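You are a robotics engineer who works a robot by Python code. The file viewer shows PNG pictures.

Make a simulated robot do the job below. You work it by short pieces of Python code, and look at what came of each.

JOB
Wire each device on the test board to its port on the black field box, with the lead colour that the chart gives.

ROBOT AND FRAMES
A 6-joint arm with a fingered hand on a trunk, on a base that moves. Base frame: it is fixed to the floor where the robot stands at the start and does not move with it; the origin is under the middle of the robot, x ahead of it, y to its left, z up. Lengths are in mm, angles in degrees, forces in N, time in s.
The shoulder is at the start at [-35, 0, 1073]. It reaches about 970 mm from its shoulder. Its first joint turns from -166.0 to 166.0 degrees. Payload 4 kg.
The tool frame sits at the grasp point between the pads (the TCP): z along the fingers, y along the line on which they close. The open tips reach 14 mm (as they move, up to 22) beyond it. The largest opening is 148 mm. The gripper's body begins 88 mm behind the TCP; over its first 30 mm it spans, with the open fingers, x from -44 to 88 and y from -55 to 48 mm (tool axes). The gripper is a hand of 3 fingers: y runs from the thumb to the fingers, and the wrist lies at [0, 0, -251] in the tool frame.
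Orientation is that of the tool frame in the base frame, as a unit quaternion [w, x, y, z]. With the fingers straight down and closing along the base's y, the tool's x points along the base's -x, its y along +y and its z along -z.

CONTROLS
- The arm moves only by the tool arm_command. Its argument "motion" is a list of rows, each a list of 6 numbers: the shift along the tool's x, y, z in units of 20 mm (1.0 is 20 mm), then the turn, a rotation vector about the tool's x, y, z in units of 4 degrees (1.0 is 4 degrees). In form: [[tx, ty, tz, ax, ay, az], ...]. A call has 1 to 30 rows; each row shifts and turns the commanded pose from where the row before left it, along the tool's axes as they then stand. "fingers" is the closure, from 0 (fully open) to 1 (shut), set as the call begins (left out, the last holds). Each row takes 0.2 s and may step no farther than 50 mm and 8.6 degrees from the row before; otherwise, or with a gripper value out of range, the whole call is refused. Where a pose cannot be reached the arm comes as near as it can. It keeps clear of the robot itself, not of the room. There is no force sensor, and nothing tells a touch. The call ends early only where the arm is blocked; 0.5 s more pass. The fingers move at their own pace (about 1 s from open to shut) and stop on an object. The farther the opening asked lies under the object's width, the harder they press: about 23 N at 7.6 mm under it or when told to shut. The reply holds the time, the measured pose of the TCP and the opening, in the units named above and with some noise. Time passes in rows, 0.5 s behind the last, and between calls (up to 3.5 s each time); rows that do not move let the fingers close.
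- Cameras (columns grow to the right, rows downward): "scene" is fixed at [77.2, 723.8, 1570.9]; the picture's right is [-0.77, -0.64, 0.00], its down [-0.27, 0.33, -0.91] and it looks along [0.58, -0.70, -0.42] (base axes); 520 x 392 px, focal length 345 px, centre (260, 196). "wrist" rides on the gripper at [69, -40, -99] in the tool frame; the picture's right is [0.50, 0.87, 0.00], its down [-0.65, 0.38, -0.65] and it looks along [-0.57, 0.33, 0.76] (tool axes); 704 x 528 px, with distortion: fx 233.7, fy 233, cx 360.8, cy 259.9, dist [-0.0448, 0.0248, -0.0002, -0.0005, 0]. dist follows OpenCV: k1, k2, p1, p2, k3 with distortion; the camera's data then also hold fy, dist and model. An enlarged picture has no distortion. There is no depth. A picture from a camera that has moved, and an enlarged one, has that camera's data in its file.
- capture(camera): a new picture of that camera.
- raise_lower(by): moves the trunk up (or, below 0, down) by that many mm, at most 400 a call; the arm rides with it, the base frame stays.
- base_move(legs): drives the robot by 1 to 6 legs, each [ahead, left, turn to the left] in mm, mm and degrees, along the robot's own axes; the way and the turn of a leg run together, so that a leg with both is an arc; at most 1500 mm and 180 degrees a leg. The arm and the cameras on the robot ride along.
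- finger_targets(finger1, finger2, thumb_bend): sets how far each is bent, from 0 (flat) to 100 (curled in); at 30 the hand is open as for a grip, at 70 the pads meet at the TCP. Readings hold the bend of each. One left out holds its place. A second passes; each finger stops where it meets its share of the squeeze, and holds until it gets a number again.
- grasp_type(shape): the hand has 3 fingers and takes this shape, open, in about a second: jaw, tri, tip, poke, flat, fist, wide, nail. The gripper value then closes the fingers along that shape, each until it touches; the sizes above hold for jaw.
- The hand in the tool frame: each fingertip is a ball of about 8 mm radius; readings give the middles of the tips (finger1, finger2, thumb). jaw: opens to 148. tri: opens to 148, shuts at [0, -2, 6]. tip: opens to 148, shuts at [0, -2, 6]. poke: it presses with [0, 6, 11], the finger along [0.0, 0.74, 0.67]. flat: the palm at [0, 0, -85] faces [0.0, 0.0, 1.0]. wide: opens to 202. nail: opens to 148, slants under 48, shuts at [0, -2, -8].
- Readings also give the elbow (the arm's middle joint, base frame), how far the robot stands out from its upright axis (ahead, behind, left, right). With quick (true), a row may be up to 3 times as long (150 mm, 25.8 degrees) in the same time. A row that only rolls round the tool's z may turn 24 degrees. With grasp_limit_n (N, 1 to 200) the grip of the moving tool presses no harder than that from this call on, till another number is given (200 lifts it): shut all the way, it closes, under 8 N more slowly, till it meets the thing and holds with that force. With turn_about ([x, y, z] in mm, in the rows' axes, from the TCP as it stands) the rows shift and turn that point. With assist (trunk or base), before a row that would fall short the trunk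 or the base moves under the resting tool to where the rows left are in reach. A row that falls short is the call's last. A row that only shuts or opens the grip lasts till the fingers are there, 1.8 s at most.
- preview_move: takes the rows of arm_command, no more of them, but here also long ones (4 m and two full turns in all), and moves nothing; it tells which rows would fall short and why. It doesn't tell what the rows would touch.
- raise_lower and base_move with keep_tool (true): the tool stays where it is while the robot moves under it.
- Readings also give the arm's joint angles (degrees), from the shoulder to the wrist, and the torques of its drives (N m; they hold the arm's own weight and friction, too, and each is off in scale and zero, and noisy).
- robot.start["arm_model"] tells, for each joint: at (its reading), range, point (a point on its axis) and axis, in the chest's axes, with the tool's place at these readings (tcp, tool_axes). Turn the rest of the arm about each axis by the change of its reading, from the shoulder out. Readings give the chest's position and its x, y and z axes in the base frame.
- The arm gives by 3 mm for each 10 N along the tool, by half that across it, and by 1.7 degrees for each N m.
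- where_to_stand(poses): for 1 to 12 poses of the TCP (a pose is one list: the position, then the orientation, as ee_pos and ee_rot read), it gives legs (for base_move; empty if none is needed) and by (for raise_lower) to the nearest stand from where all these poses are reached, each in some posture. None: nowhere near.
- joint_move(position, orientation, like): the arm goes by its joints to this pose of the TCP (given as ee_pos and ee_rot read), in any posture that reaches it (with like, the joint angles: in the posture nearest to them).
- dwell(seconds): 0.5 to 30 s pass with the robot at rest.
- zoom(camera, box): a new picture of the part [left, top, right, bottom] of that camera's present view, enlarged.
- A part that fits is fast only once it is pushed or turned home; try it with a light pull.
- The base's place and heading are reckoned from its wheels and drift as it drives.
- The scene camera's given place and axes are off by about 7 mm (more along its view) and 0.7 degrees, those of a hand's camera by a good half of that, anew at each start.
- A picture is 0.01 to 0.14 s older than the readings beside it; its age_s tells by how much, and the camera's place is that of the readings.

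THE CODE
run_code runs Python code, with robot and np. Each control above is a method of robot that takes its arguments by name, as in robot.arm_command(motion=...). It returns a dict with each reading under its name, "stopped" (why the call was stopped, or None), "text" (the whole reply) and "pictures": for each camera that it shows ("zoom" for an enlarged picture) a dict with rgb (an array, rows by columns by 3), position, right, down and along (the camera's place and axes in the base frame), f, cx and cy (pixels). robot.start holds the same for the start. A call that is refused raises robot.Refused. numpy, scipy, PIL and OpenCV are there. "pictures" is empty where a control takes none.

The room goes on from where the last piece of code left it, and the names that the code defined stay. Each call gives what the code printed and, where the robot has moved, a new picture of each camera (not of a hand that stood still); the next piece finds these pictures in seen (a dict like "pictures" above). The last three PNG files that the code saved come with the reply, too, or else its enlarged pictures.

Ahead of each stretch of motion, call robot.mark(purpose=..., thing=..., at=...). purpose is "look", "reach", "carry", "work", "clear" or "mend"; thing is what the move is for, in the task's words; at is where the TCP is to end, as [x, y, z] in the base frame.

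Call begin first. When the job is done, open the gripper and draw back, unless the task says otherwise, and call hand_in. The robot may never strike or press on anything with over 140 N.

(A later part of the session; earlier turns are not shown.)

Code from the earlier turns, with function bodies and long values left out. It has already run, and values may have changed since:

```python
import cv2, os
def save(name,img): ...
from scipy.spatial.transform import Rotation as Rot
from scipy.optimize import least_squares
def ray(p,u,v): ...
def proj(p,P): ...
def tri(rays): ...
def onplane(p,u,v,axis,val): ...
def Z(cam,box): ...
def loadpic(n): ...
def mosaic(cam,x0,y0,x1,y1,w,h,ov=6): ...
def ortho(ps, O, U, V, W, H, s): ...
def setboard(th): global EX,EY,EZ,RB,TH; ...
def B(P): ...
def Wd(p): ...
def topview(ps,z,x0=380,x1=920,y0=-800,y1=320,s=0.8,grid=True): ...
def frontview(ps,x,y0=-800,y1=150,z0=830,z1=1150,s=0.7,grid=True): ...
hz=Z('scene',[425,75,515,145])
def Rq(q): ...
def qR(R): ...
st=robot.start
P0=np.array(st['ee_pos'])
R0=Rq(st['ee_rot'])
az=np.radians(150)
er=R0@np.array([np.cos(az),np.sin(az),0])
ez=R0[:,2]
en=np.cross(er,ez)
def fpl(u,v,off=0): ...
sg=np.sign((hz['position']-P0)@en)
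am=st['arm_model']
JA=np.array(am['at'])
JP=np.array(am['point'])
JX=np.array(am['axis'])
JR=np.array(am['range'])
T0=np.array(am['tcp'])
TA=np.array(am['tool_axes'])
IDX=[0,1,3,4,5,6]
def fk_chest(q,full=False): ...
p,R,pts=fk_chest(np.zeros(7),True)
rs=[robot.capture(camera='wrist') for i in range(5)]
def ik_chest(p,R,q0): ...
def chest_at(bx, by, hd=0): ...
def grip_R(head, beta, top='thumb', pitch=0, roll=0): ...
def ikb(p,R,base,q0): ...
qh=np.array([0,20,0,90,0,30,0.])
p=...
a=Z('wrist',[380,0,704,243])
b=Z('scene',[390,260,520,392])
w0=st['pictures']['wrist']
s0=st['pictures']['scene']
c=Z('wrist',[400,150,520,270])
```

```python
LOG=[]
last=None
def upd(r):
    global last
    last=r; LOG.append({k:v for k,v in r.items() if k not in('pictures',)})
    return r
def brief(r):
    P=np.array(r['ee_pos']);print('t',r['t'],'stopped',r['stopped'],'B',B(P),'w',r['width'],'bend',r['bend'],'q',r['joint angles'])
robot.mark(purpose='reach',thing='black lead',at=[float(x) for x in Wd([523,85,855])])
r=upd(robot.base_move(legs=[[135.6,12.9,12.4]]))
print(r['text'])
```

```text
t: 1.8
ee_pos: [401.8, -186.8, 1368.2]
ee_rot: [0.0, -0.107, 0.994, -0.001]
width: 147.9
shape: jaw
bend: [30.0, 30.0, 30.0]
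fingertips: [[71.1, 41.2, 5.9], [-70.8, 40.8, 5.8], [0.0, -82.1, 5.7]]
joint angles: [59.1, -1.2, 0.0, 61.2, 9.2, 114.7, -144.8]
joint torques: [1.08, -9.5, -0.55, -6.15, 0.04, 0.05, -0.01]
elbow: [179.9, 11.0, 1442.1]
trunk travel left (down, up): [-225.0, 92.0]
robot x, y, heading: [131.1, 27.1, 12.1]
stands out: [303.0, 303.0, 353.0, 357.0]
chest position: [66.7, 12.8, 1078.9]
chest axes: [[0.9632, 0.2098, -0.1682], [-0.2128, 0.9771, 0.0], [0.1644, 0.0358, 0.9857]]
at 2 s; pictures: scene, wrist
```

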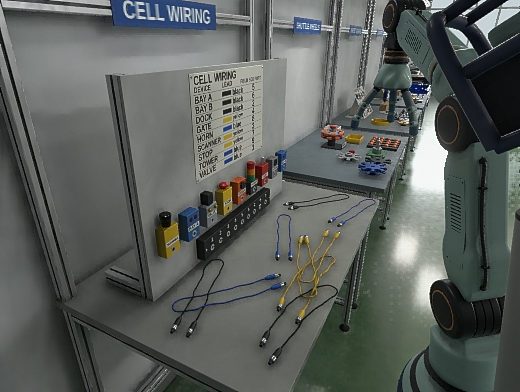

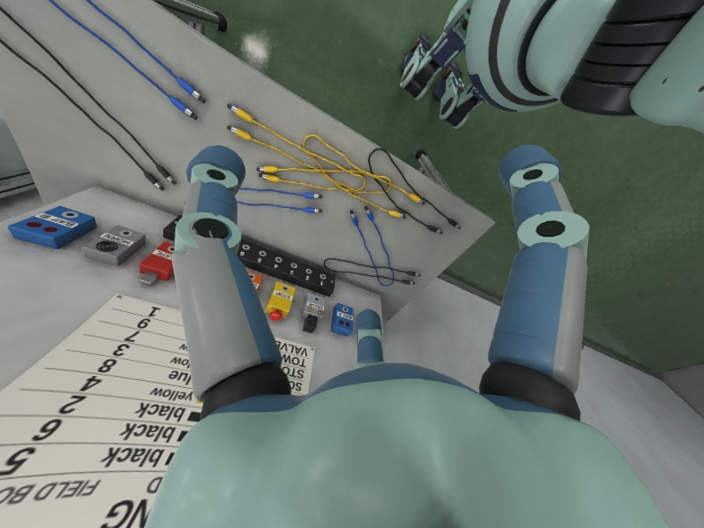

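```python
from scipy.spatial.transform import Slerp
OFF=np.zeros(3)   # board origin in the (drifting) base frame
def B(P): return (np.array(P,float)-OFF)@RB
def Wd(p): return np.array(p,float)@RB.T+OFF
def cur(r=None):
    r=r or last
    return B(r['ee_pos']),RB.T@Rq(r['ee_rot'])
def chest(r=None):
    r=r or last
    C=np.array(r['chest axes']).T; U,_,Vt=np.linalg.svd(C)
    return B(r['chest position']),RB.T@(U@Vt)
def fkb(q,full=False):
    c,C=chest(); o=fk_chest(q,full)
    if full: return c+C@o[0],C@o[1],o[2]@C.T+c
    return c+C@o[0],C@o[1]
def ikn(p,R,q0=None):
    c,C=chest(); 
    return ik_chest(C.T@(np.array(p,float)-c),C.T@R,last['joint angles'] if q0 is None else q0)
def rows_of(poses,start):
    p,R=start;rows=[]
    for p2,R2 in poses:
        rows.append([float(x) for x in np.r_[R.T@(p2-p)/20,np.degrees(Rot.from_matrix(R.T@R2).as_rotvec())/4]]);p,R=p2,R2
    return rows
def dense(way,start,n=40,rnd=0.35):
    # polyline through the waypoints with rounded corners
    pts=[start]+list(way);P=[];Q=[]
    for (a,Ra),(b,Rb) in zip(pts[:-1],pts[1:]):
        a=np.array(a,float);b=np.array(b,float)
        rv=Rot.from_matrix(Ra.T@Rb).as_rotvec()
        for s in np.linspace(0,1,n,endpoint=False):
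            P.append(a+(b-a)*s);Q.append(Ra@Rot.from_rotvec(rv*s).as_matrix())
    P.append(np.array(pts[-1][0],float));Q.append(pts[-1][1])
    P=np.array(P);Q=np.array(Q)
    if rnd>0 and len(way)>1:
        k=int(n*rnd);P2=P.copy();Q2=Q.copy()
        for i in range(len(P)):
            m=min(k,i,len(P)-1-i)
            P2[i]=P[i-m:i+m+1].mean(0);U,_,Vt=np.linalg.svd(Q[i-m:i+m+1].mean(0));Q2[i]=U@Vt
        P,Q=P2,Q2
    return P,Q
def sample(P,Q,v=40,w=7.5,ease=True,nmin=1):
    d=np.linalg.norm(np.diff(P,axis=0),axis=1)
    an=np.degrees(Rot.from_matrix(np.einsum('nji,njk->nik',Q[:-1],Q[1:])).magnitude())
    c=np.r_[0,np.cumsum(np.maximum(np.maximum(d/v,an/w),1e-9))]
    L=c[-1]
    if ease and L>1.5:
        n=max(int(np.ceil(L+1.0)),nmin); wts=np.ones(n); wts[0]=wts[-1]=0.5
    else:
        n=max(int(np.ceil(L-1e-6)),nmin,1); wts=np.ones(n)
    s=np.cumsum(wts)/wts.sum()*L
    s=np.minimum(s,L)
    sl=Slerp(c,Rot.from_matrix(Q))
    return [(np.array([np.interp(x,c,P[:,k]) for k in range(3)]),sl(x).as_matrix()) for x in s]
def check(poses,q0=None,verbose=True):
    q=np.array(last['joint angles'] if q0 is None else q0,float);Qs=[q];okall=True
    for p,R in poses:
        q,ok=ikn(p,R,q);Qs.append(q)
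        if not ok or any(q[i]<JR[i,0]+2 or q[i]>JR[i,1]-2 for i in IDX): okall=False
    Qs=np.array(Qs)
    if verbose: print('ik ok',okall,'n',len(poses),'end',Qs[-1].round(0),'min',Qs.min(0).round(0),'max',Qs.max(0).round(0),'maxstep',np.abs(np.diff(Qs,axis=0)).max().round(1))
    return okall,Qs
def jpath(q1,pend,Rend,n=60):
    q0=np.array(last['joint angles'],float);p0,R0_=cur()
    PP=[];QQ=[]
    f0=fkb(q0);f1=fkb(q1)
    for s in np.linspace(0,1,n):
        p,R=fkb(q0+(q1-q0)*s)
        p=p+(1-s)*(p0-f0[0])+s*(pend-f1[0])
        R=Rot.from_rotvec((1-s)*Rot.from_matrix(R0_@f0[1].T).as_rotvec()+s*Rot.from_matrix(Rend@f1[1].T).as_rotvec()).as_matrix()@R
        PP.append(p);QQ.append(R)
    return np.array(PP),np.array(QQ)
print(cur()[0],fkb(last['joint angles'])[0],chest()[0])
BETA=48
Rg=grip_R(97,BETA)
ph=np.array([523,85,852.])-Rg[:,2]*70+np.array([0,0,25])
q1,ok=ikn(ph,Rg,[1,35,0,110,61,60,36]);print(q1,ok)
P,Q=jpath(q1,ph,Rg)
print(P[::6])
poses=sample(P,Q,v=45,w=8.2)
check(poses)
print(robot.preview_move(motion=rows_of(poses,cur()))['text'])
```

```text
[ 352.31 -268.72 1368.2 ] [ 352.01 -268.77 1368.85] [  67.89   -1.82 1078.9 ]
[ 18.48  26.82   0.   109.36  48.68  70.15  31.73] True
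[[ 352.31 -268.72 1368.2 ]
 [ 394.4  -267.21 1321.2 ]
 [ 433.91 -255.64 1272.96]
 [ 469.33 -235.05 1224.42]
 [ 499.42 -206.72 1176.33]
 [ 523.17 -172.14 1129.25]
 [ 539.81 -132.86 1083.52]
 [ 548.78  -90.44 1039.36]
 [ 549.64  -46.44  996.9 ]
 [ 542.12   -2.36  956.23]]
ik ok False n 24 end [ 18.  27.   0. 109.  49.  70.  32.] min [  18.   -1.    0.   61.    9.   70. -145.] max [ 59.  27.   0. 109.  49. 115.  32.] maxstep 9.5
every row is in reach
fingertips at the last pose, as now bent (base frame): [[585.0, 149.0, 890.0], [451.0, 102.0, 889.0], [491.0, 203.0, 981.0]]
at 2 s; pictures: scene, wrist
```

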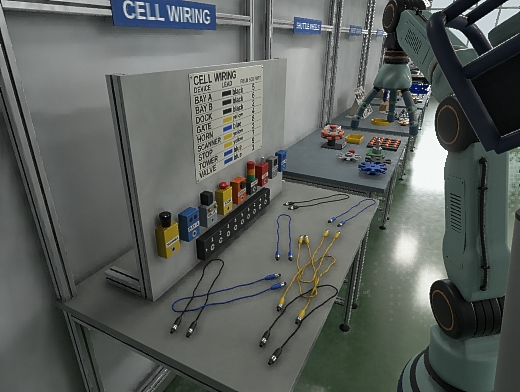

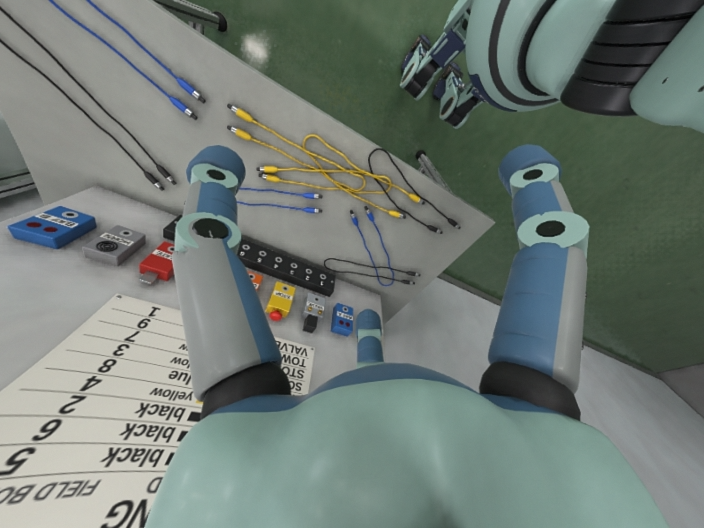

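```python
DEV=['SCANNER','BAY A','VALVE','STOP','DOCK','TOWER','GATE','HORN','BAY B']
SOCK={}
for i in range(9):
    SOCK[str(i+1)]=np.array([841.,-345.3+52*(4-i),901.])
    SOCK[DEV[i]]=np.array([839.6,-345.3+99.6*(4-i),1005.3])
def zoom_at(cam,base,uv,half):
    W,H=(520,392) if cam=='scene' else (704,528)
    w=max(2*half,W/6.0);h=w*H/W
    w=min(w,W);h=min(h,H)
    l=float(np.clip(uv[0]-w/2,0,W-w));t=float(np.clip(uv[1]-h/2,0,H-h))
    return Z(cam,[int(round(l)),int(round(t)),int(round(l+w)),int(round(t+h))])
def face_patch(p,c,half=24,s=0.2):
    n=int(2*half/s)+1
    return ortho([p],Wd(c+np.array([0,half,half])),-EY,-EZ,n,n,s)
def ring_fit(g,c,r0,r1,sign,s):
    an=np.linspace(0,2*np.pi,72,endpoint=False);rr=np.arange(r0,r1,0.05)
    for it in range(3):
        mx=(c[0]+np.outer(np.cos(an),rr)/s).astype(np.float32);my=(c[1]+np.outer(np.sin(an),rr)/s).astype(np.float32)
        pr=np.stack([cv2.remap(np.ascontiguousarray(g[...,k]),mx,my,cv2.INTER_LINEAR) for k in range(3)],-1)
        pr=cv2.GaussianBlur(pr,(0,0),sigmaX=4,sigmaY=0.3)
        d=np.gradient(pr,axis=1)
        d=np.linalg.norm(d,axis=2) if sign==0 else sign*d.mean(2)
        k=d.argmax(1);r=rr[k]
        pts=np.stack([c[0]*s+r*np.cos(an),c[1]*s+r*np.sin(an)],1)
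        f=least_squares(lambda x:np.linalg.norm(pts-x[:2],axis=1)-x[2],[c[0]*s,c[1]*s,np.median(r)],loss='cauchy',f_scale=0.15)
        c=f.x[:2]/s
    return c,f.x[2],float((np.abs(f.fun)<0.3).mean())
def find_socket(p,c,half=24,s=0.2):
    im=face_patch(p,c,half,s);g=cv2.GaussianBlur(im.astype(np.float32),(0,0),1.0)
    yy,xx=np.mgrid[-45:46,-45:46]*s;r=np.hypot(xx,yy)
    T=np.where(r<4.6,0,1).astype(np.float32);M=(r<9).astype(np.float32)
    m=cv2.matchTemplate(g.min(2),T,cv2.TM_CCOEFF_NORMED,mask=M);m=np.nan_to_num(m,nan=0,posinf=0,neginf=0)
    i,j=np.unravel_index(m.argmax(),m.shape);c0=np.array([j+45.,i+45.])
    co,ro,qo=ring_fit(g,c0,8.3,12.5,0,s)
    ci,ri,qi=ring_fit(g,c0,3.0,7.0,1,s)
    f=lambda cc:c+np.array([0,half-cc[0]*s,half-cc[1]*s])
    vis=im.copy()
    for cc,r_ in((co,ro),(ci,ri)): cv2.circle(vis,tuple(int(round(x*16)) for x in cc),int(r_/s*16),(255,0,0),1,cv2.LINE_AA,4)
    return dict(o=f(co),i=f(ci),ro=ro,ri=ri,qo=qo,qi=qi,m=float(m.max()),vis=vis)
def tile(ims,n):
    h=max(i.shape[0] for i in ims);w=max(i.shape[1] for i in ims)
    ims=[cv2.copyMakeBorder(i,0,h-i.shape[0],0,w-i.shape[1],cv2.BORDER_CONSTANT) for i in ims]
    while len(ims)%n: ims.append(np.zeros_like(ims[0]))
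    return np.vstack([np.hstack(ims[k:k+n]) for k in range(0,len(ims),n)])
OBS=[]   # socket observations
STANCE=1
def look_sockets(cam,names,store=True,show='sock.png'):
    base=robot.capture(camera=cam)['pictures'][cam];vis=[];out={}
    for n in names:
        c=SOCK[n];X=Wd(c)
        if (X-base['position'])@base['along']<20: continue
        uv=proj(base,X);H,W=base['rgb'].shape[:2]
        if not(8<uv[0]<W-8 and 8<uv[1]<H-8): continue
        half=np.abs(proj(base,[Wd(c+[0,a_,b_]) for a_ in(-24,24) for b_ in(-24,24)])-uv).max()*1.2
        p=zoom_at(cam,base,uv,half);d=find_socket(p,c)
        cv2.putText(d['vis'],n,(3,14),0,0.5,(0,255,0),1);vis.append(d['vis'])
        print(n,'outer',d['o']-c,round(d['ro'],2),round(d['qo'],2),'inner',d['i']-c,round(d['ri'],2),round(d['qi'],2),'m',round(d['m'],2))
        Rc=np.stack([p['right'],p['down'],p['along']],1)
        ob=dict(cam=cam,name=n,stance=STANCE,t=last['t'],pos=np.array(p['position']),Rc=Rc,ee=(np.array(last['ee_pos']),Rq(last['ee_rot'])),**{k:d[k] for k in('ro','ri','qo','qi','m')})
        for k in'oi':
            v=Rc.T@(Wd(d[k])-p['position']);ob['x'+k]=v[:2]/v[2]
        out[n]=ob
        if store: OBS.append(ob)
    if vis and show: save(show,tile(vis,6))
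    return out
_=look_sockets('scene',list(SOCK),show='s1.png')
_=look_sockets('wrist',list(SOCK),show='s2.png')
```

```text
1 outer [0.   0.24 1.48] 10.54 0.96 inner [0.   0.18 1.19] 4.89 0.93 m 0.92
SCANNER outer [0.   0.84 3.2 ] 10.37 0.88 inner [0.   0.98 3.08] 4.96 0.99 m 0.92
2 outer [0.   0.42 1.  ] 10.56 0.96 inner [0.   0.21 0.73] 4.93 0.97 m 0.92
BAY A outer [0.   0.83 2.41] 10.48 0.97 inner [0.   0.77 2.16] 4.95 1.0 m 0.92
3 outer [0.   0.49 0.56] 10.6 0.93 inner [0.   0.35 0.3 ] 4.93 0.94 m 0.92
VALVE outer [0.   0.54 1.5 ] 10.35 0.92 inner [0.   0.64 1.24] 4.93 0.99 m 0.93
4 outer [0.   0.52 0.02] 10.6 0.97 inner [ 0.    0.31 -0.27] 4.99 0.96 m 0.92
STOP outer [0.   0.25 0.56] 10.43 0.58 inner [0.   0.52 0.3 ] 4.93 0.96 m 0.92
5 outer [ 0.    0.71 -0.4 ] 10.61 0.99 inner [ 0.    0.54 -0.68] 4.96 0.94 m 0.92
DOCK outer [ 0.    0.15 -0.48] 10.53 0.75 inner [ 0.    0.09 -0.74] 4.97 0.92 m 0.92
6 outer [ 0.    0.75 -0.89] 10.54 0.85 inner [ 0.    0.72 -1.25] 4.93 0.9 m 0.92
TOWER outer [ 0.    0.44 -1.34] 10.57 0.86 inner [ 0.    0.2  -1.62] 4.92 0.92 m 0.92
7 outer [ 0.    0.97 -1.35] 10.57 0.82 inner [ 0.    0.8  -1.64] 4.99 0.92 m 0.91
GATE outer [ 0.    0.06 -2.36] 10.62 0.69 inner [ 0.   -0.48 -2.71] 5.03 0.85 m 0.9
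8 outer [ 0.    0.97 -1.92] 10.62 0.92 inner [ 0.    0.66 -2.04] 5.14 0.72 m 0.89
HORN outer [ 0.    0.19 -3.11] 10.46 0.67 inner [ 0.   -0.18 -3.34] 5.1 0.68 m 0.91
9 outer [ 0.   1.1 -2.3] 10.71 0.82 inner [ 0.    0.92 -2.79] 4.88 0.76 m 0.91
BAY B outer [ 0.    0.27 -3.98] 10.68 0.75 inner [ 0.   -0.12 -4.45] 5.01 0.82 m 0.91
1 outer [ 0.   -1.55 -3.67] 10.59 1.0 inner [ 0.   -1.44 -3.91] 4.9 1.0 m 0.93
SCANNER outer [  0.   -14.92  -3.2 ] 9.63 0.21 inner [  0.   -14.86  -3.02] 4.98 0.33 m 0.26
2 outer [ 0.   -1.45 -3.44] 10.6 1.0 inner [ 0.   -1.36 -3.69] 4.93 1.0 m 0.93
BAY A outer [ 0.   -0.16 -3.42] 10.57 0.97 inner [ 0.   -0.02 -3.61] 4.95 1.0 m 0.93
3 outer [ 0.   -1.67 -3.11] 10.59 1.0 inner [ 0.   -1.58 -3.33] 4.94 1.0 m 0.93
VALVE outer [ 0.   -0.72 -3.16] 10.26 0.79 inner [ 0.   -0.6  -3.11] 4.95 1.0 m 0.93
4 outer [ 0.   -1.85 -3.11] 10.6 1.0 inner [ 0.   -1.81 -3.41] 4.94 1.0 m 0.93
STOP outer [ 0.   -1.21 -2.66] 10.57 1.0 inner [ 0.   -1.11 -2.91] 4.91 1.0 m 0.93
5 outer [ 0.   -1.78 -2.77] 10.55 1.0 inner [ 0.   -1.73 -3.  ] 4.96 1.0 m 0.93
DOCK outer [ 0.   -1.32 -2.56] 10.28 0.62 inner [ 0.   -1.36 -2.51] 4.92 0.76 m 0.8
6 outer [ 0.   -1.85 -2.71] 10.57 1.0 inner [ 0.   -1.84 -2.89] 4.96 1.0 m 0.93
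TOWER outer [  0.   -13.66 -13.52] 10.75 0.36 inner [  0.   -11.95 -13.7 ] 4.83 0.36 m 0.11
7 outer [ 0.   -4.24 14.35] 9.91 0.24 inner [ 0.   -4.52 15.17] 5.48 0.43 m 0.4
GATE outer [ 0.   -2.64 -1.54] 10.12 0.51 inner [ 0.   -2.26 -1.98] 4.91 0.72 m 0.89
8 outer [ 0.   14.77  6.43] 9.61 0.26 inner [ 0.   12.69  7.21] 4.59 0.46 m 0.48
HORN outer [ 0.   -2.39 -1.33] 10.36 1.0 inner [ 0.   -2.34 -1.54] 4.91 1.0 m 0.93
9 outer [ 0.    9.76 -6.89] 10.39 0.33 inner [ 0.    9.09 -3.99] 5.14 0.33 m 0.3
BAY B outer [ 0.   -2.5  -0.96] 10.48 1.0 inner [ 0.   -2.57 -1.24] 4.95 1.0 m 0.92
at 2 s; pictures: s1.png, s2.png
```

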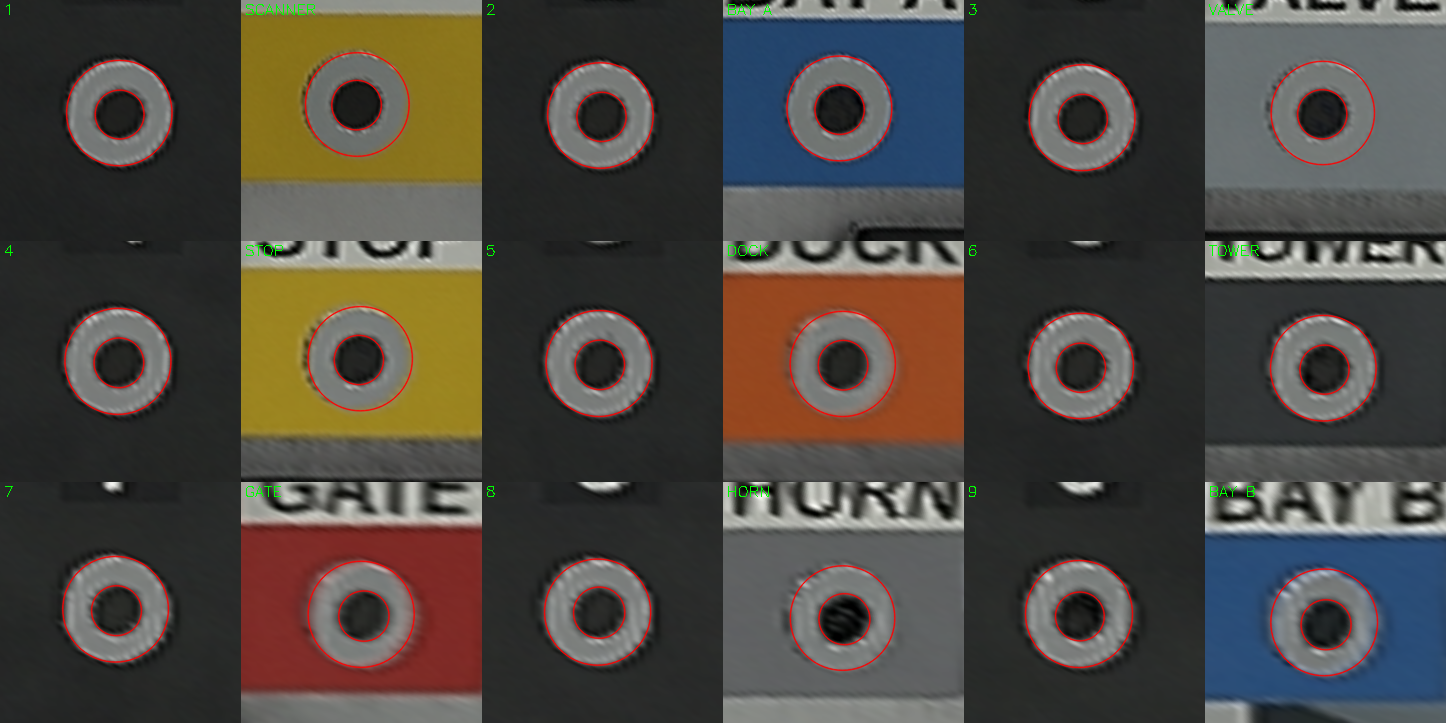

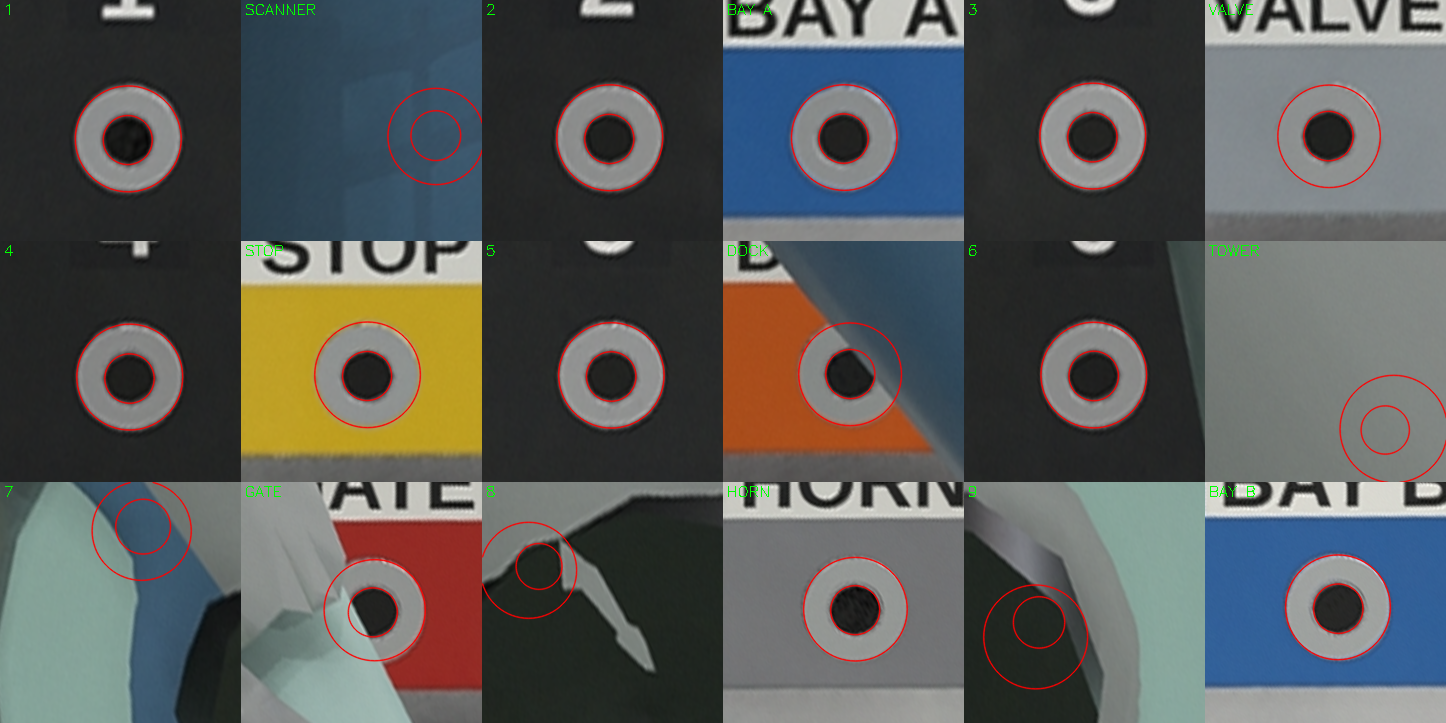

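```python
CMD=cur()
def send(poses,fingers=None,start=None,**kw):
    global CMD
    s=CMD if start is None else start
    rows=rows_of(poses,s)
    r=None
    for k in range(0,len(rows),30):
        args=dict(motion=rows[k:k+30],**kw)
        if fingers is not None and k==0: args['fingers']=float(fingers)
        r=upd(robot.arm_command(**args))
        if r['stopped']: break
    CMD=poses[-1]
    p,R=cur()
    print('t',r['t'],'stop',r['stopped'],'B',p,'err',p-CMD[0],np.degrees(Rot.from_matrix(R@CMD[1].T).as_rotvec()),'w',r['width'],'bend',r['bend'],'q',r['joint angles'])
    if r['stopped']: print(r['text'])
    return r
k=36
poses1=sample(P[:k],Q[:k],v=45,w=8.2)
r=send(poses1,fingers=0.55)
print(r['text'])
_=look_sockets('wrist',list(SOCK),show='s2.png')
```

```text
t 5.1 stop None B [ 538.54 -138.88 1090.4 ] err [ 0.98  0.78 -0.64] [0.19 0.04 0.09] w 66.6 bend [52.0, 52.0, 52.0] q [34.9, 15.4, 0.0, 89.7, 32.7, 88.5, -40.0]
t: 5.1
ee_pos: [555.8, -20.0, 1090.4]
ee_rot: [-0.226, 0.618, 0.731, 0.18]
width: 66.6
shape: jaw
bend: [52.0, 52.0, 52.0]
fingertips: [[34.9, 20.2, 6.2], [-35.1, 20.0, 5.5], [-0.1, -40.4, 6.2]]
joint angles: [34.9, 15.4, 0.0, 89.7, 32.7, 88.5, -40.0]
joint torques: [1.52, -16.23, -0.62, -7.07, 0.47, 0.54, 0.01]
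elbow: [276.7, -19.5, 1401.5]
joints allow a turn about the tool's z of: [210.0, -130.0]
trunk travel left (down, up): [-225.0, 92.0]
robot x, y, heading: [131.4, 27.1, 12.1]
stands out: [459.0, 302.0, 353.0, 342.0]
chest position: [68.7, 13.3, 1078.1]
chest axes: [[0.9631, 0.2099, -0.1685], [-0.2129, 0.9771, 0.0], [0.1647, 0.0359, 0.9857]]
1 outer [0.   0.04 0.7 ] 10.33 0.79 inner [0.   0.08 0.56] 4.86 1.0 m 0.93
SCANNER outer [ 0.   -1.75 -1.25] 10.35 1.0 inner [ 0.   -1.61 -1.4 ] 4.88 1.0 m 0.94
2 outer [0.   0.9  1.09] 10.37 1.0 inner [0.   0.92 0.84] 4.86 1.0 m 0.93
BAY A outer [ 0.   -0.29 -0.76] 10.3 1.0 inner [ 0.   -0.17 -0.91] 4.87 1.0 m 0.93
3 outer [0.   1.91 1.34] 10.36 1.0 inner [0.   1.91 1.11] 4.86 1.0 m 0.94
VALVE outer [ 0.   -4.23 -5.31] 10.61 0.38 inner [ 0.   -5.73 -5.34] 4.9 0.35 m 0.38
4 outer [0.   2.62 1.53] 10.42 0.65 inner [0.   2.82 1.24] 4.79 0.81 m 0.61
STOP outer [  0.    -6.8  -13.35] 10.68 0.38 inner [  0.    -6.04 -12.62] 5.28 0.35 m 0.38
5 outer [  0.     7.23 -13.92] 10.27 0.26 inner [  0.     5.42 -14.79] 5.4 0.26 m 0.06
DOCK outer [0.   3.06 1.76] 10.4 0.17 inner [0.   3.82 1.29] 4.41 0.42 m 0.39
6 outer [ 0.   -9.91  8.91] 10.5 0.22 inner [  0.   -11.07  10.58] 4.2 0.33 m 0.4
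7 outer [ 0.   -0.83 -7.5 ] 11.15 0.29 inner [ 0.   -2.72 -6.69] 5.04 0.24 m 0.45
8 outer [  0.   -13.64 -13.67] 10.64 0.32 inner [  0.   -12.79 -14.06] 5.24 0.32 m 0.33
9 outer [  0.    -5.76 -12.81] 11.28 0.32 inner [  0.    -5.87 -11.13] 5.14 0.32 m 0.35
at 5 s; pictures: scene, wrist, s2.png
```

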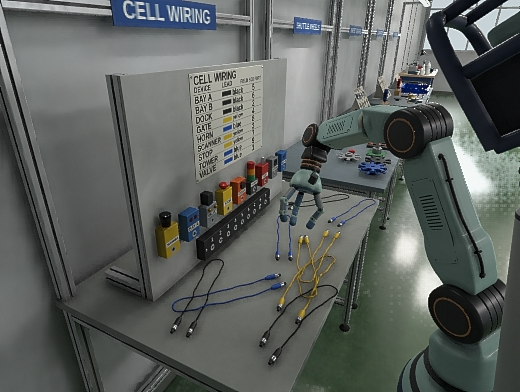

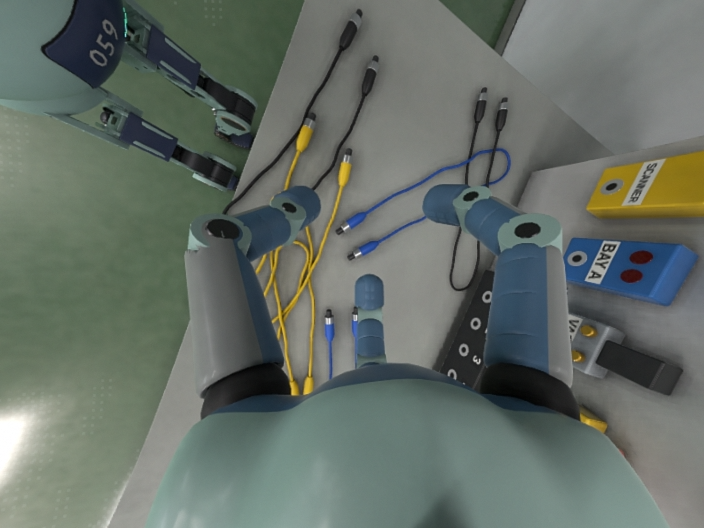

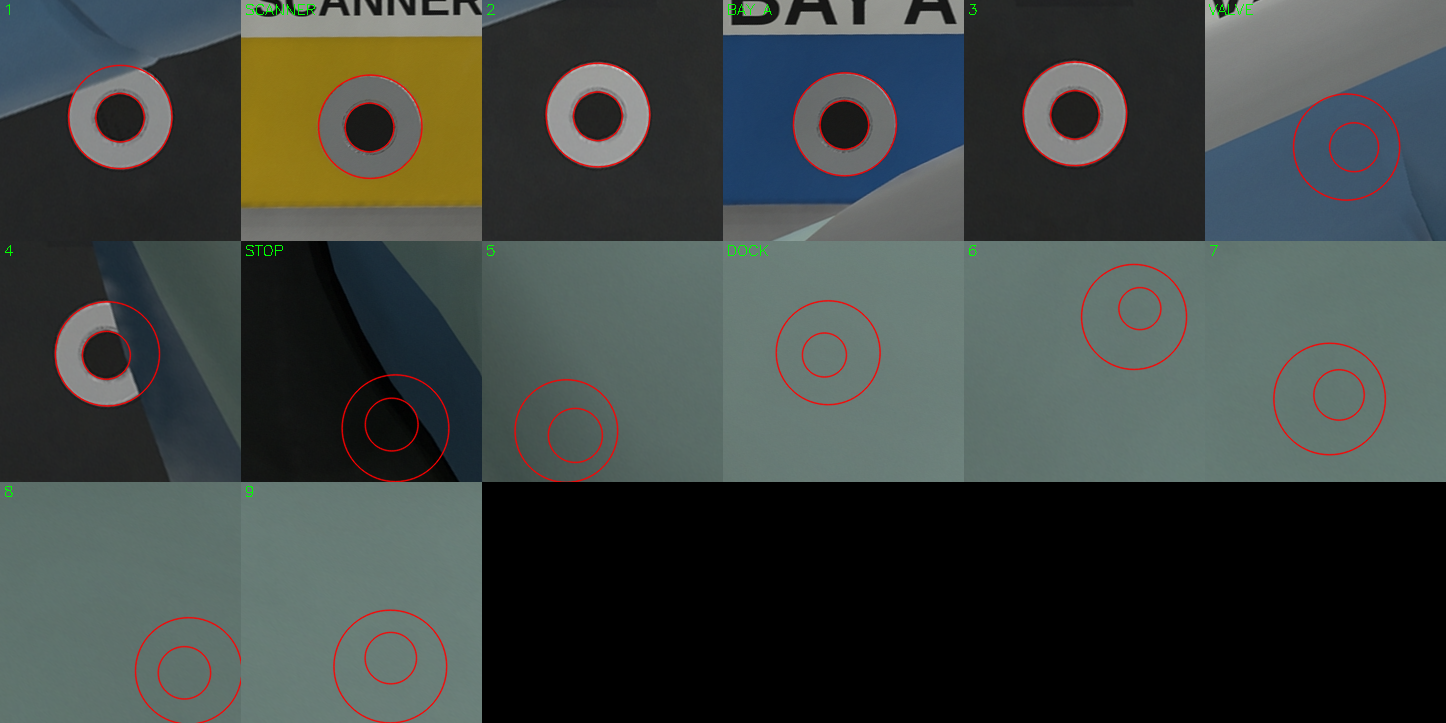

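```python
VIEWS=[]
def grab(cam,pts,half=45):
    base=robot.capture(camera=cam)['pictures'][cam];out=[]
    for c in pts:
        c=np.array(c,float);uv=proj(base,Wd(c))
        hh=np.abs(proj(base,[Wd(c+d*half) for d in np.r_[np.eye(3),-np.eye(3)]])-uv).max()*1.15
        p=zoom_at(cam,base,uv,hh*1.33);p['ee']=(np.array(last['ee_pos']),Rq(last['ee_rot']));p['cam']=cam;p['stance']=STANCE;out.append(p)
    return out
v1=grab('wrist',[(522,95,852),(472,130,852),(720,155,852),(610,-140,852)])
h1=grab('scene',[cur()[0]+[0,0,50]],half=90)[0]
save('h1.png',cv2.resize(h1['rgb'],None,fx=2,fy=2,interpolation=cv2.INTER_CUBIC))
poses2=sample(P[k-1:],Q[k-1:],v=40,w=8.2)
r=send(poses2,fingers=0.72)
print(r['fingertips'])
_=look_sockets('wrist',list(SOCK),show='s2.png')
v2=grab('wrist',[(522,95,852),(472,130,852),(720,155,852)])
h2=grab('scene',[cur()[0]+[0,0,0]],half=90)[0]
save('h2.png',cv2.resize(h2['rgb'],None,fx=2,fy=2,interpolation=cv2.INTER_CUBIC))
save('v.png',tile([v1[0]['rgb'],v2[0]['rgb']],2))
```

```text
t 7.8 stop None B [530.08  34.07 924.7 ] err [0.74 0.7  0.86] [-0.11  0.31  0.02] w 40.6 bend [59.0, 59.0, 59.0] q [18.4, 26.6, 0.0, 109.3, 48.5, 70.4, 32.2]
[[25.6, 13.9, 6.5], [-25.2, 13.4, 6.2], [-0.4, -29.3, 6.1]]
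at 8 s; pictures: scene, wrist, h1.png, h2.png, v.png
```

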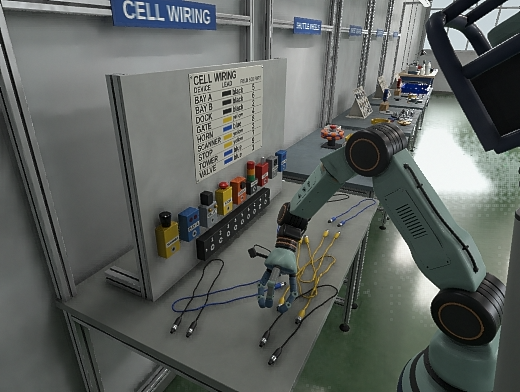

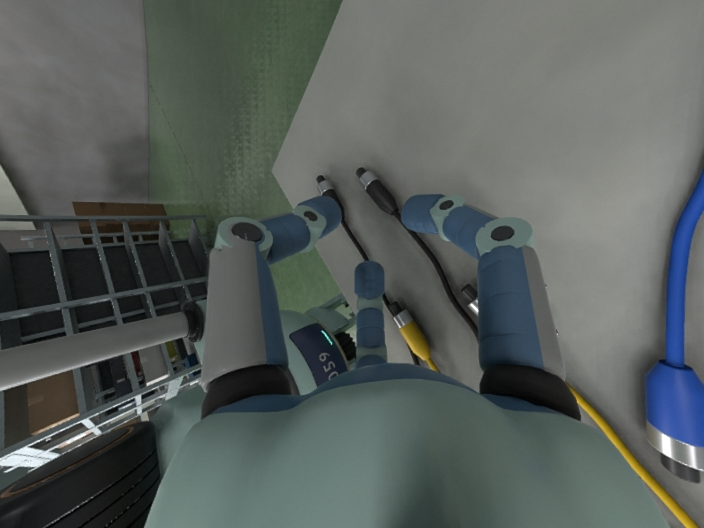

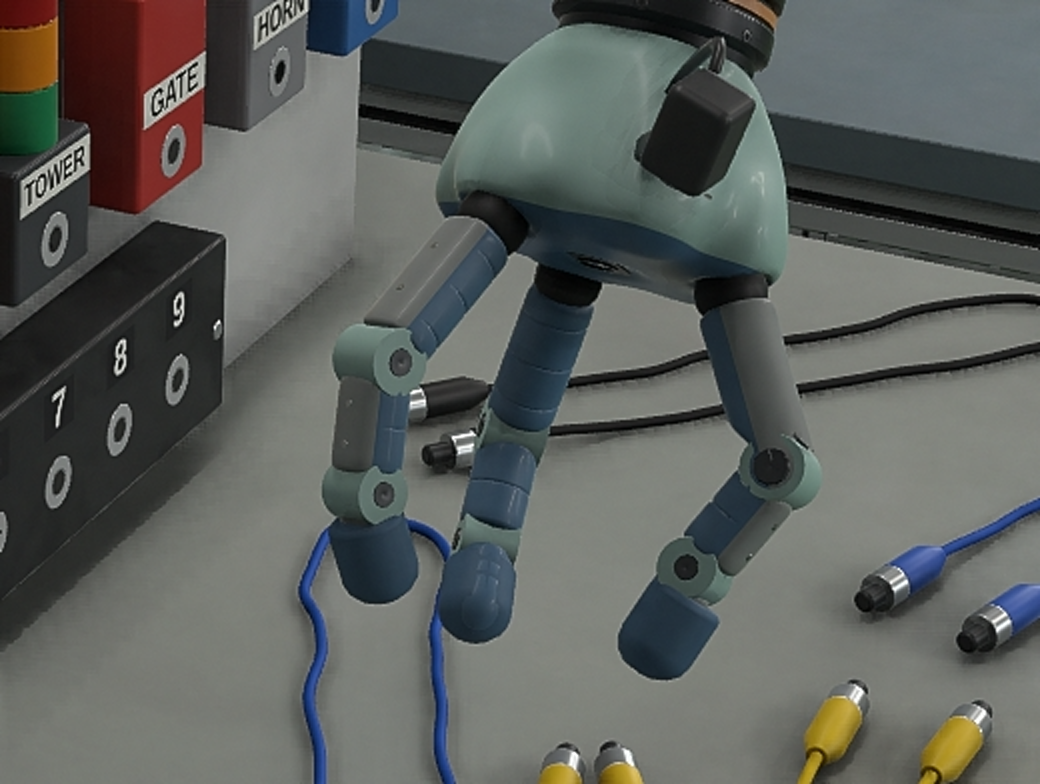

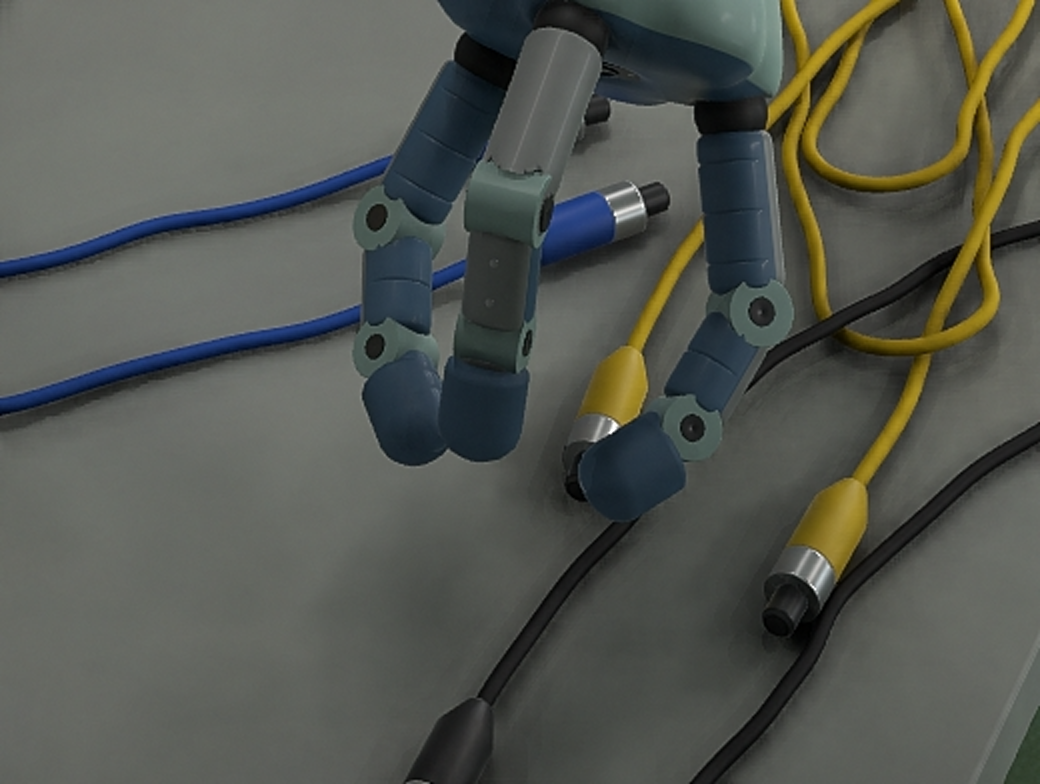

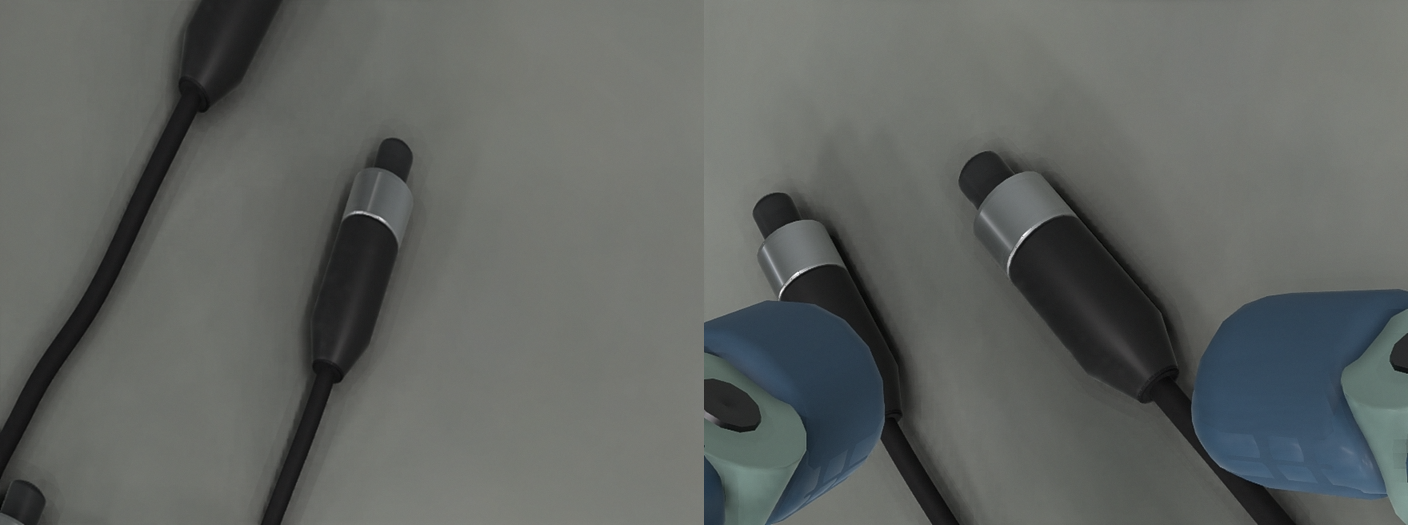

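```python
DIM=dict(rn=4.7,ln=10.,rt=8.2,lt=20.,rb=8.0,lb=44.,re=4.0,le=55.)
def profile(D): return [(0.,D['rn']),(D['ln'],D['rn']),(D['ln'],D['rt']),(D['lt'],D['rt']),(D['lt'],D['rb']),(D['lb'],D['rb']),(D['le'],D['re'])]
def rad_at(s,D):
    return np.where(s<0,-1,np.where(s<D['ln'],D['rn'],np.where(s<D['lt'],D['rt'],np.where(s<D['lb'],D['rb'],np.where(s<D['le'],D['rb']+(D['re']-D['rb'])*(s-D['lb'])/(D['le']-D['lb']),-1)))))
def axis_of(h,pt):
    h,pt=np.radians(h),np.radians(pt);return np.array([np.cos(h)*np.cos(pt),np.sin(h)*np.cos(pt),np.sin(pt)])
def model_pts(tip,a,C,D):
    # edge points (and tangents) of the plug seen from C; a points from cord to nose
    v=C-tip;va=v@a;e1=v-va*a;dist=np.linalg.norm(e1);e1/=dist;e2=np.cross(a,e1)
    P=[];T=[];K=[]
    segs=[(1.5,D['ln']-0.5,0,D['ln'],D['rn'],D['rn'],7),(D['ln']+1,D['lt']-1,D['ln'],D['lt'],D['rt'],D['rt'],8),(D['lt']+1,D['lb']-1,D['lt'],D['lb'],D['rb'],D['rb'],16),(D['lb']+1.5,D['le']-1,D['lb'],D['le'],D['rb'],D['re'],7)]
    for k,(sa,sb,s0,s1,r0,r1,n) in enumerate(segs):
        m=(r1-r0)/(s1-s0);rC=r0+m*(-va-s0);c=np.clip(rC/dist,-.99,.99)
        for sg in(1,-1):
            e=c*e1+sg*np.sqrt(1-c*c)*e2
            for s in np.linspace(sa,sb,n):
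                P.append(tip-a*s+(r0+m*(s-s0))*e);T.append(-a+m*e);K.append(k)
    for k,(s,r,n) in enumerate([(0.3,D['rn']-0.3,20),(D['ln']+0.2,D['rt']-0.15,28),(D['lt'],D['rb']+0.05,28),(D['le'],D['re'],14)]):
        for an in np.linspace(0,2*np.pi,n,endpoint=False):
            e=np.cos(an)*e1+np.sin(an)*e2
            P.append(tip-a*s+r*e);T.append(np.cross(a,e));K.append(4+k)
    return np.array(P),np.array(T),np.array(K)
def visible(P,tip,a,C,D):
    d=C-P;d/=np.linalg.norm(d,axis=1)[:,None]
    X=P[:,None,:]+d[:,None,:]*np.arange(1.0,60,0.7)[None,:,None]-tip
    s=-X@a;r=np.linalg.norm(X+s[...,None]*a,axis=2)
    return ~(r<rad_at(s,D)-0.35).any(1)
def camB(p):
    # the picture with its camera corrected, in board coordinates
    pos=np.array(p['position'],float);Rc=np.stack([p['right'],p['down'],p['along']],1)
    if p.get('cam','wrist')=='scene' or 'cam' not in p and abs(pos[2]-1570.9)<0.01:
        q=dict(p);q.update(position=SC[0],right=SC[1][:,0],down=SC[1][:,1],along=SC[1][:,2]);return q
    pos=pos+Rc@HE[:3];Rc=Rc@Rot.from_rotvec(np.radians(HE[3:])).as_matrix()
    q=dict(p);Rc=RB.T@Rc;q.update(position=B(pos),right=Rc[:,0],down=Rc[:,1],along=Rc[:,2]);return q
HE=np.zeros(6)
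SC=(B(s0['position']),RB.T@np.stack([s0['right'],s0['down'],s0['along']],1))
def edge_search(q,tip,a,D,rng,mask=None):
    C=q['position'];P,T,K=model_pts(tip,a,C,D);vis=visible(P,tip,a,C,D)
    uv=proj(q,P);t2=proj(q,P+0.1*T)-uv;t2/=np.linalg.norm(t2,axis=1)[:,None]+1e-9;n=np.stack([-t2[:,1],t2[:,0]],1)
    sc=q['f']/((tip-20*a-C)@q['along'])
    ds=np.linspace(-rng*sc,rng*sc,41)
    g=q.get('_g')
    if g is None: g=cv2.GaussianBlur(np.sqrt(q['rgb'].astype(np.float32)+8)*16,(0,0),max(0.8,0.12*sc));q['_g']=g
    pr=0
    for o in(-0.3*sc,0,0.3*sc):
        X=uv[:,None,:]+ds[None,:,None]*n[:,None,:]+o*t2[:,None,:]
        pr=pr+cv2.remap(g,X[...,0].astype(np.float32),X[...,1].astype(np.float32),cv2.INTER_LINEAR,borderMode=cv2.BORDER_REPLICATE)/3
    gr=np.linalg.norm(np.gradient(pr,axis=1),axis=2)/(ds[1]-ds[0])*sc
    w=gr*np.exp(-0.5*(ds/(0.8*rng*sc))**2)
    k=w[:,1:-1].argmax(1)+1;ar=np.arange(len(k))
    y0,y1,y2=gr[ar,k-1],gr[ar,k],gr[ar,k+1];sub=np.clip(0.5*(y0-y2)/np.minimum(y0-2*y1+y2,-1e-6),-1,1)
    tgt=uv+(ds[k]+sub*(ds[1]-ds[0]))[:,None]*n
    H,W=g.shape[:2]
    ok=vis&(y1>12)&(uv[:,0]>3)&(uv[:,0]<W-3)&(uv[:,1]>3)&(uv[:,1]<H-3)
    if q.get('occ') is not None: ok&=~q['occ'](P,C)
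    return dict(tgt=tgt,n=n,ok=ok,sc=sc,K=K,vis=vis,uv=uv)
def fit_plug(qs,x0,D=None,prior=None,free_dim=(),rngs=(4,2.5,1.5,0.9,0.6),wts=None):
    # x = point 20 mm behind the nose tip (x,y,z), heading, pitch
    D=dict(D or DIM);x=np.r_[x0,[D[k] for k in free_dim]].astype(float)
    def unpack(x):
        a=axis_of(x[3],x[4]);DD=dict(D);DD.update(zip(free_dim,x[5:]));return x[:3]+20*a,a,DD
    for rng in rngs:
        tip,a,DD=unpack(x);E=[edge_search(q,tip,a,DD,rng) for q in qs]
        def res(x):
            tip,a,DD=unpack(x);out=[]
            for i,(q,e) in enumerate(zip(qs,E)):
                P,_,_=model_pts(tip,a,q['position'],DD)
                out.append((((proj(q,P)-e['tgt'])*e['n']).sum(1)/e['sc'])[e['ok']])
            out=np.concatenate(out)
            fs=max(0.12,rng/5);out=np.sign(out)*fs*np.sqrt(np.log1p((out/fs)**2))
            if prior is not None: out=np.r_[out,prior(x)]
            return out
        f=least_squares(res,x,max_nfev=15);x=f.x
    tip,a,DD=unpack(x);qual=[]
    for q,e in zip(qs,E):
        P,_,_=model_pts(tip,a,q['position'],DD);d=(((proj(q,P)-e['tgt'])*e['n']).sum(1)/e['sc'])
        qual.append((int((e['ok']&(np.abs(d)<0.25)).sum()),int(e['vis'].sum())))
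    return x[:5],DD,qual
def draw_plug(q,x,D=None,crop=True,size=440):
    D=D or DIM;a=axis_of(x[3],x[4]);tip=x[:3]+20*a
    P,T,K=model_pts(tip,a,q['position'],D);vis=visible(P,tip,a,q['position'],D);uv=proj(q,P)
    im=q['rgb']
    if crop:
        c=(uv.min(0)+uv.max(0))/2;h=(uv.max(0)-uv.min(0)).max()*0.68;s=size/(2*h)
        M=np.array([[s,0,size/2-s*c[0]],[0,s,size/2-s*c[1]]]);im=cv2.warpAffine(im,M,(size,size),flags=cv2.INTER_CUBIC);uv=uv*s+M[:,2]
    else: im=im.copy()
    im=(255*(im/255.)**0.75).astype(np.uint8)
    for u in uv[vis]: cv2.circle(im,(int(u[0]*16),int(u[1]*16)),18,(255,0,0),-1,cv2.LINE_AA,4)
    return im
q1_,q2_=camB(v1[0]),camB(v2[0])
for q,uv in((q1_,[(377,214),(329,372)]),(q2_,[(337,233),(456,385)])):
    print([onplane(q,*u,2,z) for u,z in zip(uv,(860,852))])
ims=[]
for q in(q1_,q2_):
    x,DD,ql=fit_plug([q],[520,103,852,97,0],prior=lambda x:[(x[2]-852)*3,x[4]*1.],rngs=(8,6,4,2.5,1.5,1));print(x,ql);ims.append(draw_plug(q,x))
save('v.png',tile(ims,2))
```

```text
[array([523.6 , 102.38, 860.  ]), array([527.18,  69.41, 852.  ])]
[array([527.42,  96.11, 860.  ]), array([524.78,  66.1 , 852.  ])]
[524.1  102.45 852.01  92.88   0.19] [(58, 127)]
[522.56  98.94 851.97  95.18  -0.04] [(59, 127)]
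at 8 s; pictures: v.png
```

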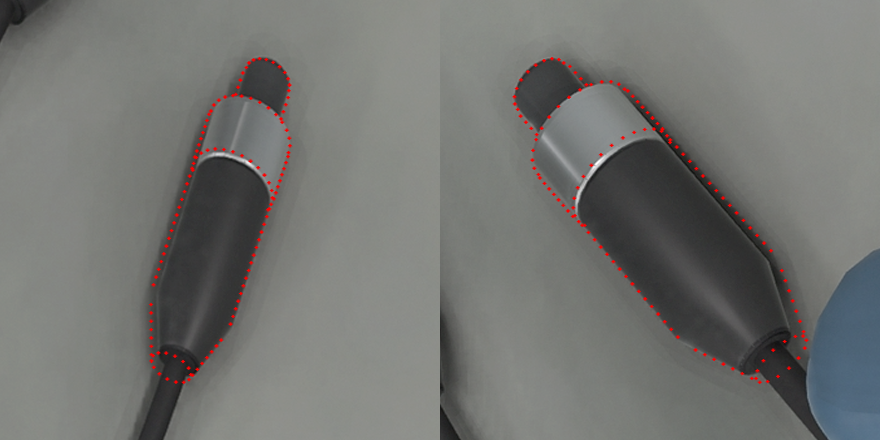

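```python
def good(o): return o['m']>0.85 and o['qi']>0.7
SC0=(np.array(s0['position']),np.stack([s0['right'],s0['down'],s0['along']],1))
STRUCT=np.array([52.,99.8,-1.0,104.2,0.0])  # port pitch, device pitch, dx, dz, dy of the device row
def sock_model(S):
    d={}
    for i in range(9):
        d[str(i+1)]=np.array([841.,-345.3+S[0]*(4-i),901.])
        d[DEV[i]]=np.array([841.+S[2],-345.3+S[4]+S[1]*(4-i),901.+S[3]])
    return d
FRAMES={1:np.array([0,0,0,12.4])}
EXTRA=[]
def bundle(verbose=True,apply=True):
    global HE,STRUCT,SOCK,SC,OFF,VIEWCORR
    obs=[o for o in OBS if good(o)]
    sts=sorted(FRAMES);views=sorted({o['t'] for o in obs if o['cam']=='wrist'})
    x0=np.r_[HE,STRUCT,np.zeros(6),np.concatenate([FRAMES[s] for s in sts]),np.zeros(6*len(views))]
    n0=17;n1=n0+4*len(sts)
    W=[o for o in obs if o['cam']=='wrist'];S_=[o for o in obs if o['cam']=='scene']
    wi=np.array([views.index(o['t']) for o in W]);si=np.array([sts.index(o['stance']) for o in W])
    Wp=np.array([o['pos'] for o in W]);WR=np.array([o['Rc'] for o in W]);Wx=np.array([o['xi'] for o in W]);Sx=np.array([o['xi'] for o in S_])
    R124=Rot.from_euler('z',12.4,degrees=True).as_matrix()
    def scene_of(x): return R124.T@SC0[0]+x[11:14],Rot.from_rotvec(np.radians(x[14:17])).as_matrix()@R124.T@SC0[1]
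    def res(x):
        he=x[:6];sm=sock_model(x[6:11]);F=x[n0:n1].reshape(-1,4);V=x[n1:].reshape(-1,6)
        X=np.array([sm[o['name']] for o in W]);X=Rot.from_euler('z',F[si,3:4],degrees=True).apply(X)+F[si,:3]
        c=np.einsum('nji,nj->ni',WR,X-Wp)-he[:3]-V[wi,:3]
        c=Rot.from_rotvec(np.radians(he[3:]+V[wi,3:])).inv().apply(c)
        e=(c[:,:2]/c[:,2:]-Wx)*c[:,2:]/(0.06+np.linalg.norm(c,axis=1)[:,None]*0.00025)
        sp,sR=scene_of(x);c2=(np.array([sm[o['name']] for o in S_])-sp)@sR
        e2=(c2[:,:2]/c2[:,2:]-Sx)*c2[:,2:]/0.2
        out=[e.ravel(),e2.ravel(),he[:3]/3,he[3:]/0.3,(x[6:11]-[52,99.8,0,104,0])/[0.3,0.5,2,2,2],x[11:14]/8,x[14:17]/0.7,(V/[.3,.3,.3,.06,.06,.06]).ravel()]
        for fn in EXTRA: out.append(fn(he,scene_of(x)))
        res.e=e;res.e2=e2
        return np.concatenate(out)
    f=least_squares(res,x0,loss='soft_l1',f_scale=2.0);x=f.x;res(x)
    sd=np.sqrt(np.diag(np.linalg.pinv(f.jac.T@f.jac)))
    if verbose:
        print('HE',x[:6],'sd',sd[:6]);print('struct',x[6:11],sd[6:11]);print('scene',x[11:17],sd[11:17])
        for k,s in enumerate(sts): print('stance',s,x[n0+4*k:n0+4*k+4],sd[n0+4*k:n0+4*k+4])
        print('rms',res.e.std(),res.e2.std(),'view rms',np.sqrt((x[n1:].reshape(-1,6)**2).mean(0)))
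    if apply:
        HE=x[:6];STRUCT=x[6:11];SOCK=sock_model(STRUCT);SC=scene_of(x)
        for k,s in enumerate(sts): FRAMES[s]=x[n0+4*k:n0+4*k+4]
        VIEWCORR=dict(zip(views,x[n1:].reshape(-1,6)))
        setframe(FRAMES[STANCE])
    return x
def setframe(F):
    global OFF,CMD
    c=(Wd(CMD[0]),RB@CMD[1])
    OFF=np.array(F[:3],float);setboard(np.radians(F[3]))
    CMD=(B(c[0]),RB.T@c[1])
x=bundle()
q1_,q2_=camB(v1[0]),camB(v2[0])
sv=grab('scene',[(522,95,852),(472,130,852),(720,155,852),(610,-140,852)])
ims=[]
qs=[q1_,q2_,camB(sv[0])]
x,DD,ql=fit_plug(qs[:2],[521,100,852,95,0],free_dim=('rn','ln','rt','rb','lb','re','le'),prior=lambda x:[x[4]*1.],rngs=(6,4,2.5,1.5,1,0.7,0.5));print(x,DD,ql)
save('v.png',tile([draw_plug(q,x,DD) for q in qs],3))
```

```text
HE [-5.86  1.49  0.96  0.09  0.24  0.05] sd [1.43 1.34 2.91 0.09 0.16 0.21]
struct [ 52.22 100.42  -0.23 104.44  -0.03] [0.14 0.26 0.32 0.34 0.16]
scene [ 1.88 11.74 -2.   -0.57  0.39 -0.02] [3.55 2.72 2.47 0.05 0.17 0.05]
stance 1 [ 4.41 -5.44 -6.63 12.59] [1.61 3.29 3.1  0.28]
rms 0.2648793232274895 0.3079994955306799 view rms [0.03 0.02 0.11 0.01 0.01 0.  ]
[517.9   98.26 865.62  93.91   0.02] {'rn': np.float64(2.836582848430149), 'ln': np.float64(19.68278722004214), 'rt': np.float64(7.345969006065797), 'lt': 20.0, 'rb': np.float64(7.312073554862359), 'lb': np.float64(42.86151348609068), 're': np.float64(-1.6377166075860639), 'le': np.float64(61.143617004549085)} [(94, 131), (75, 129)]
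at 8 s; pictures: v.png
```

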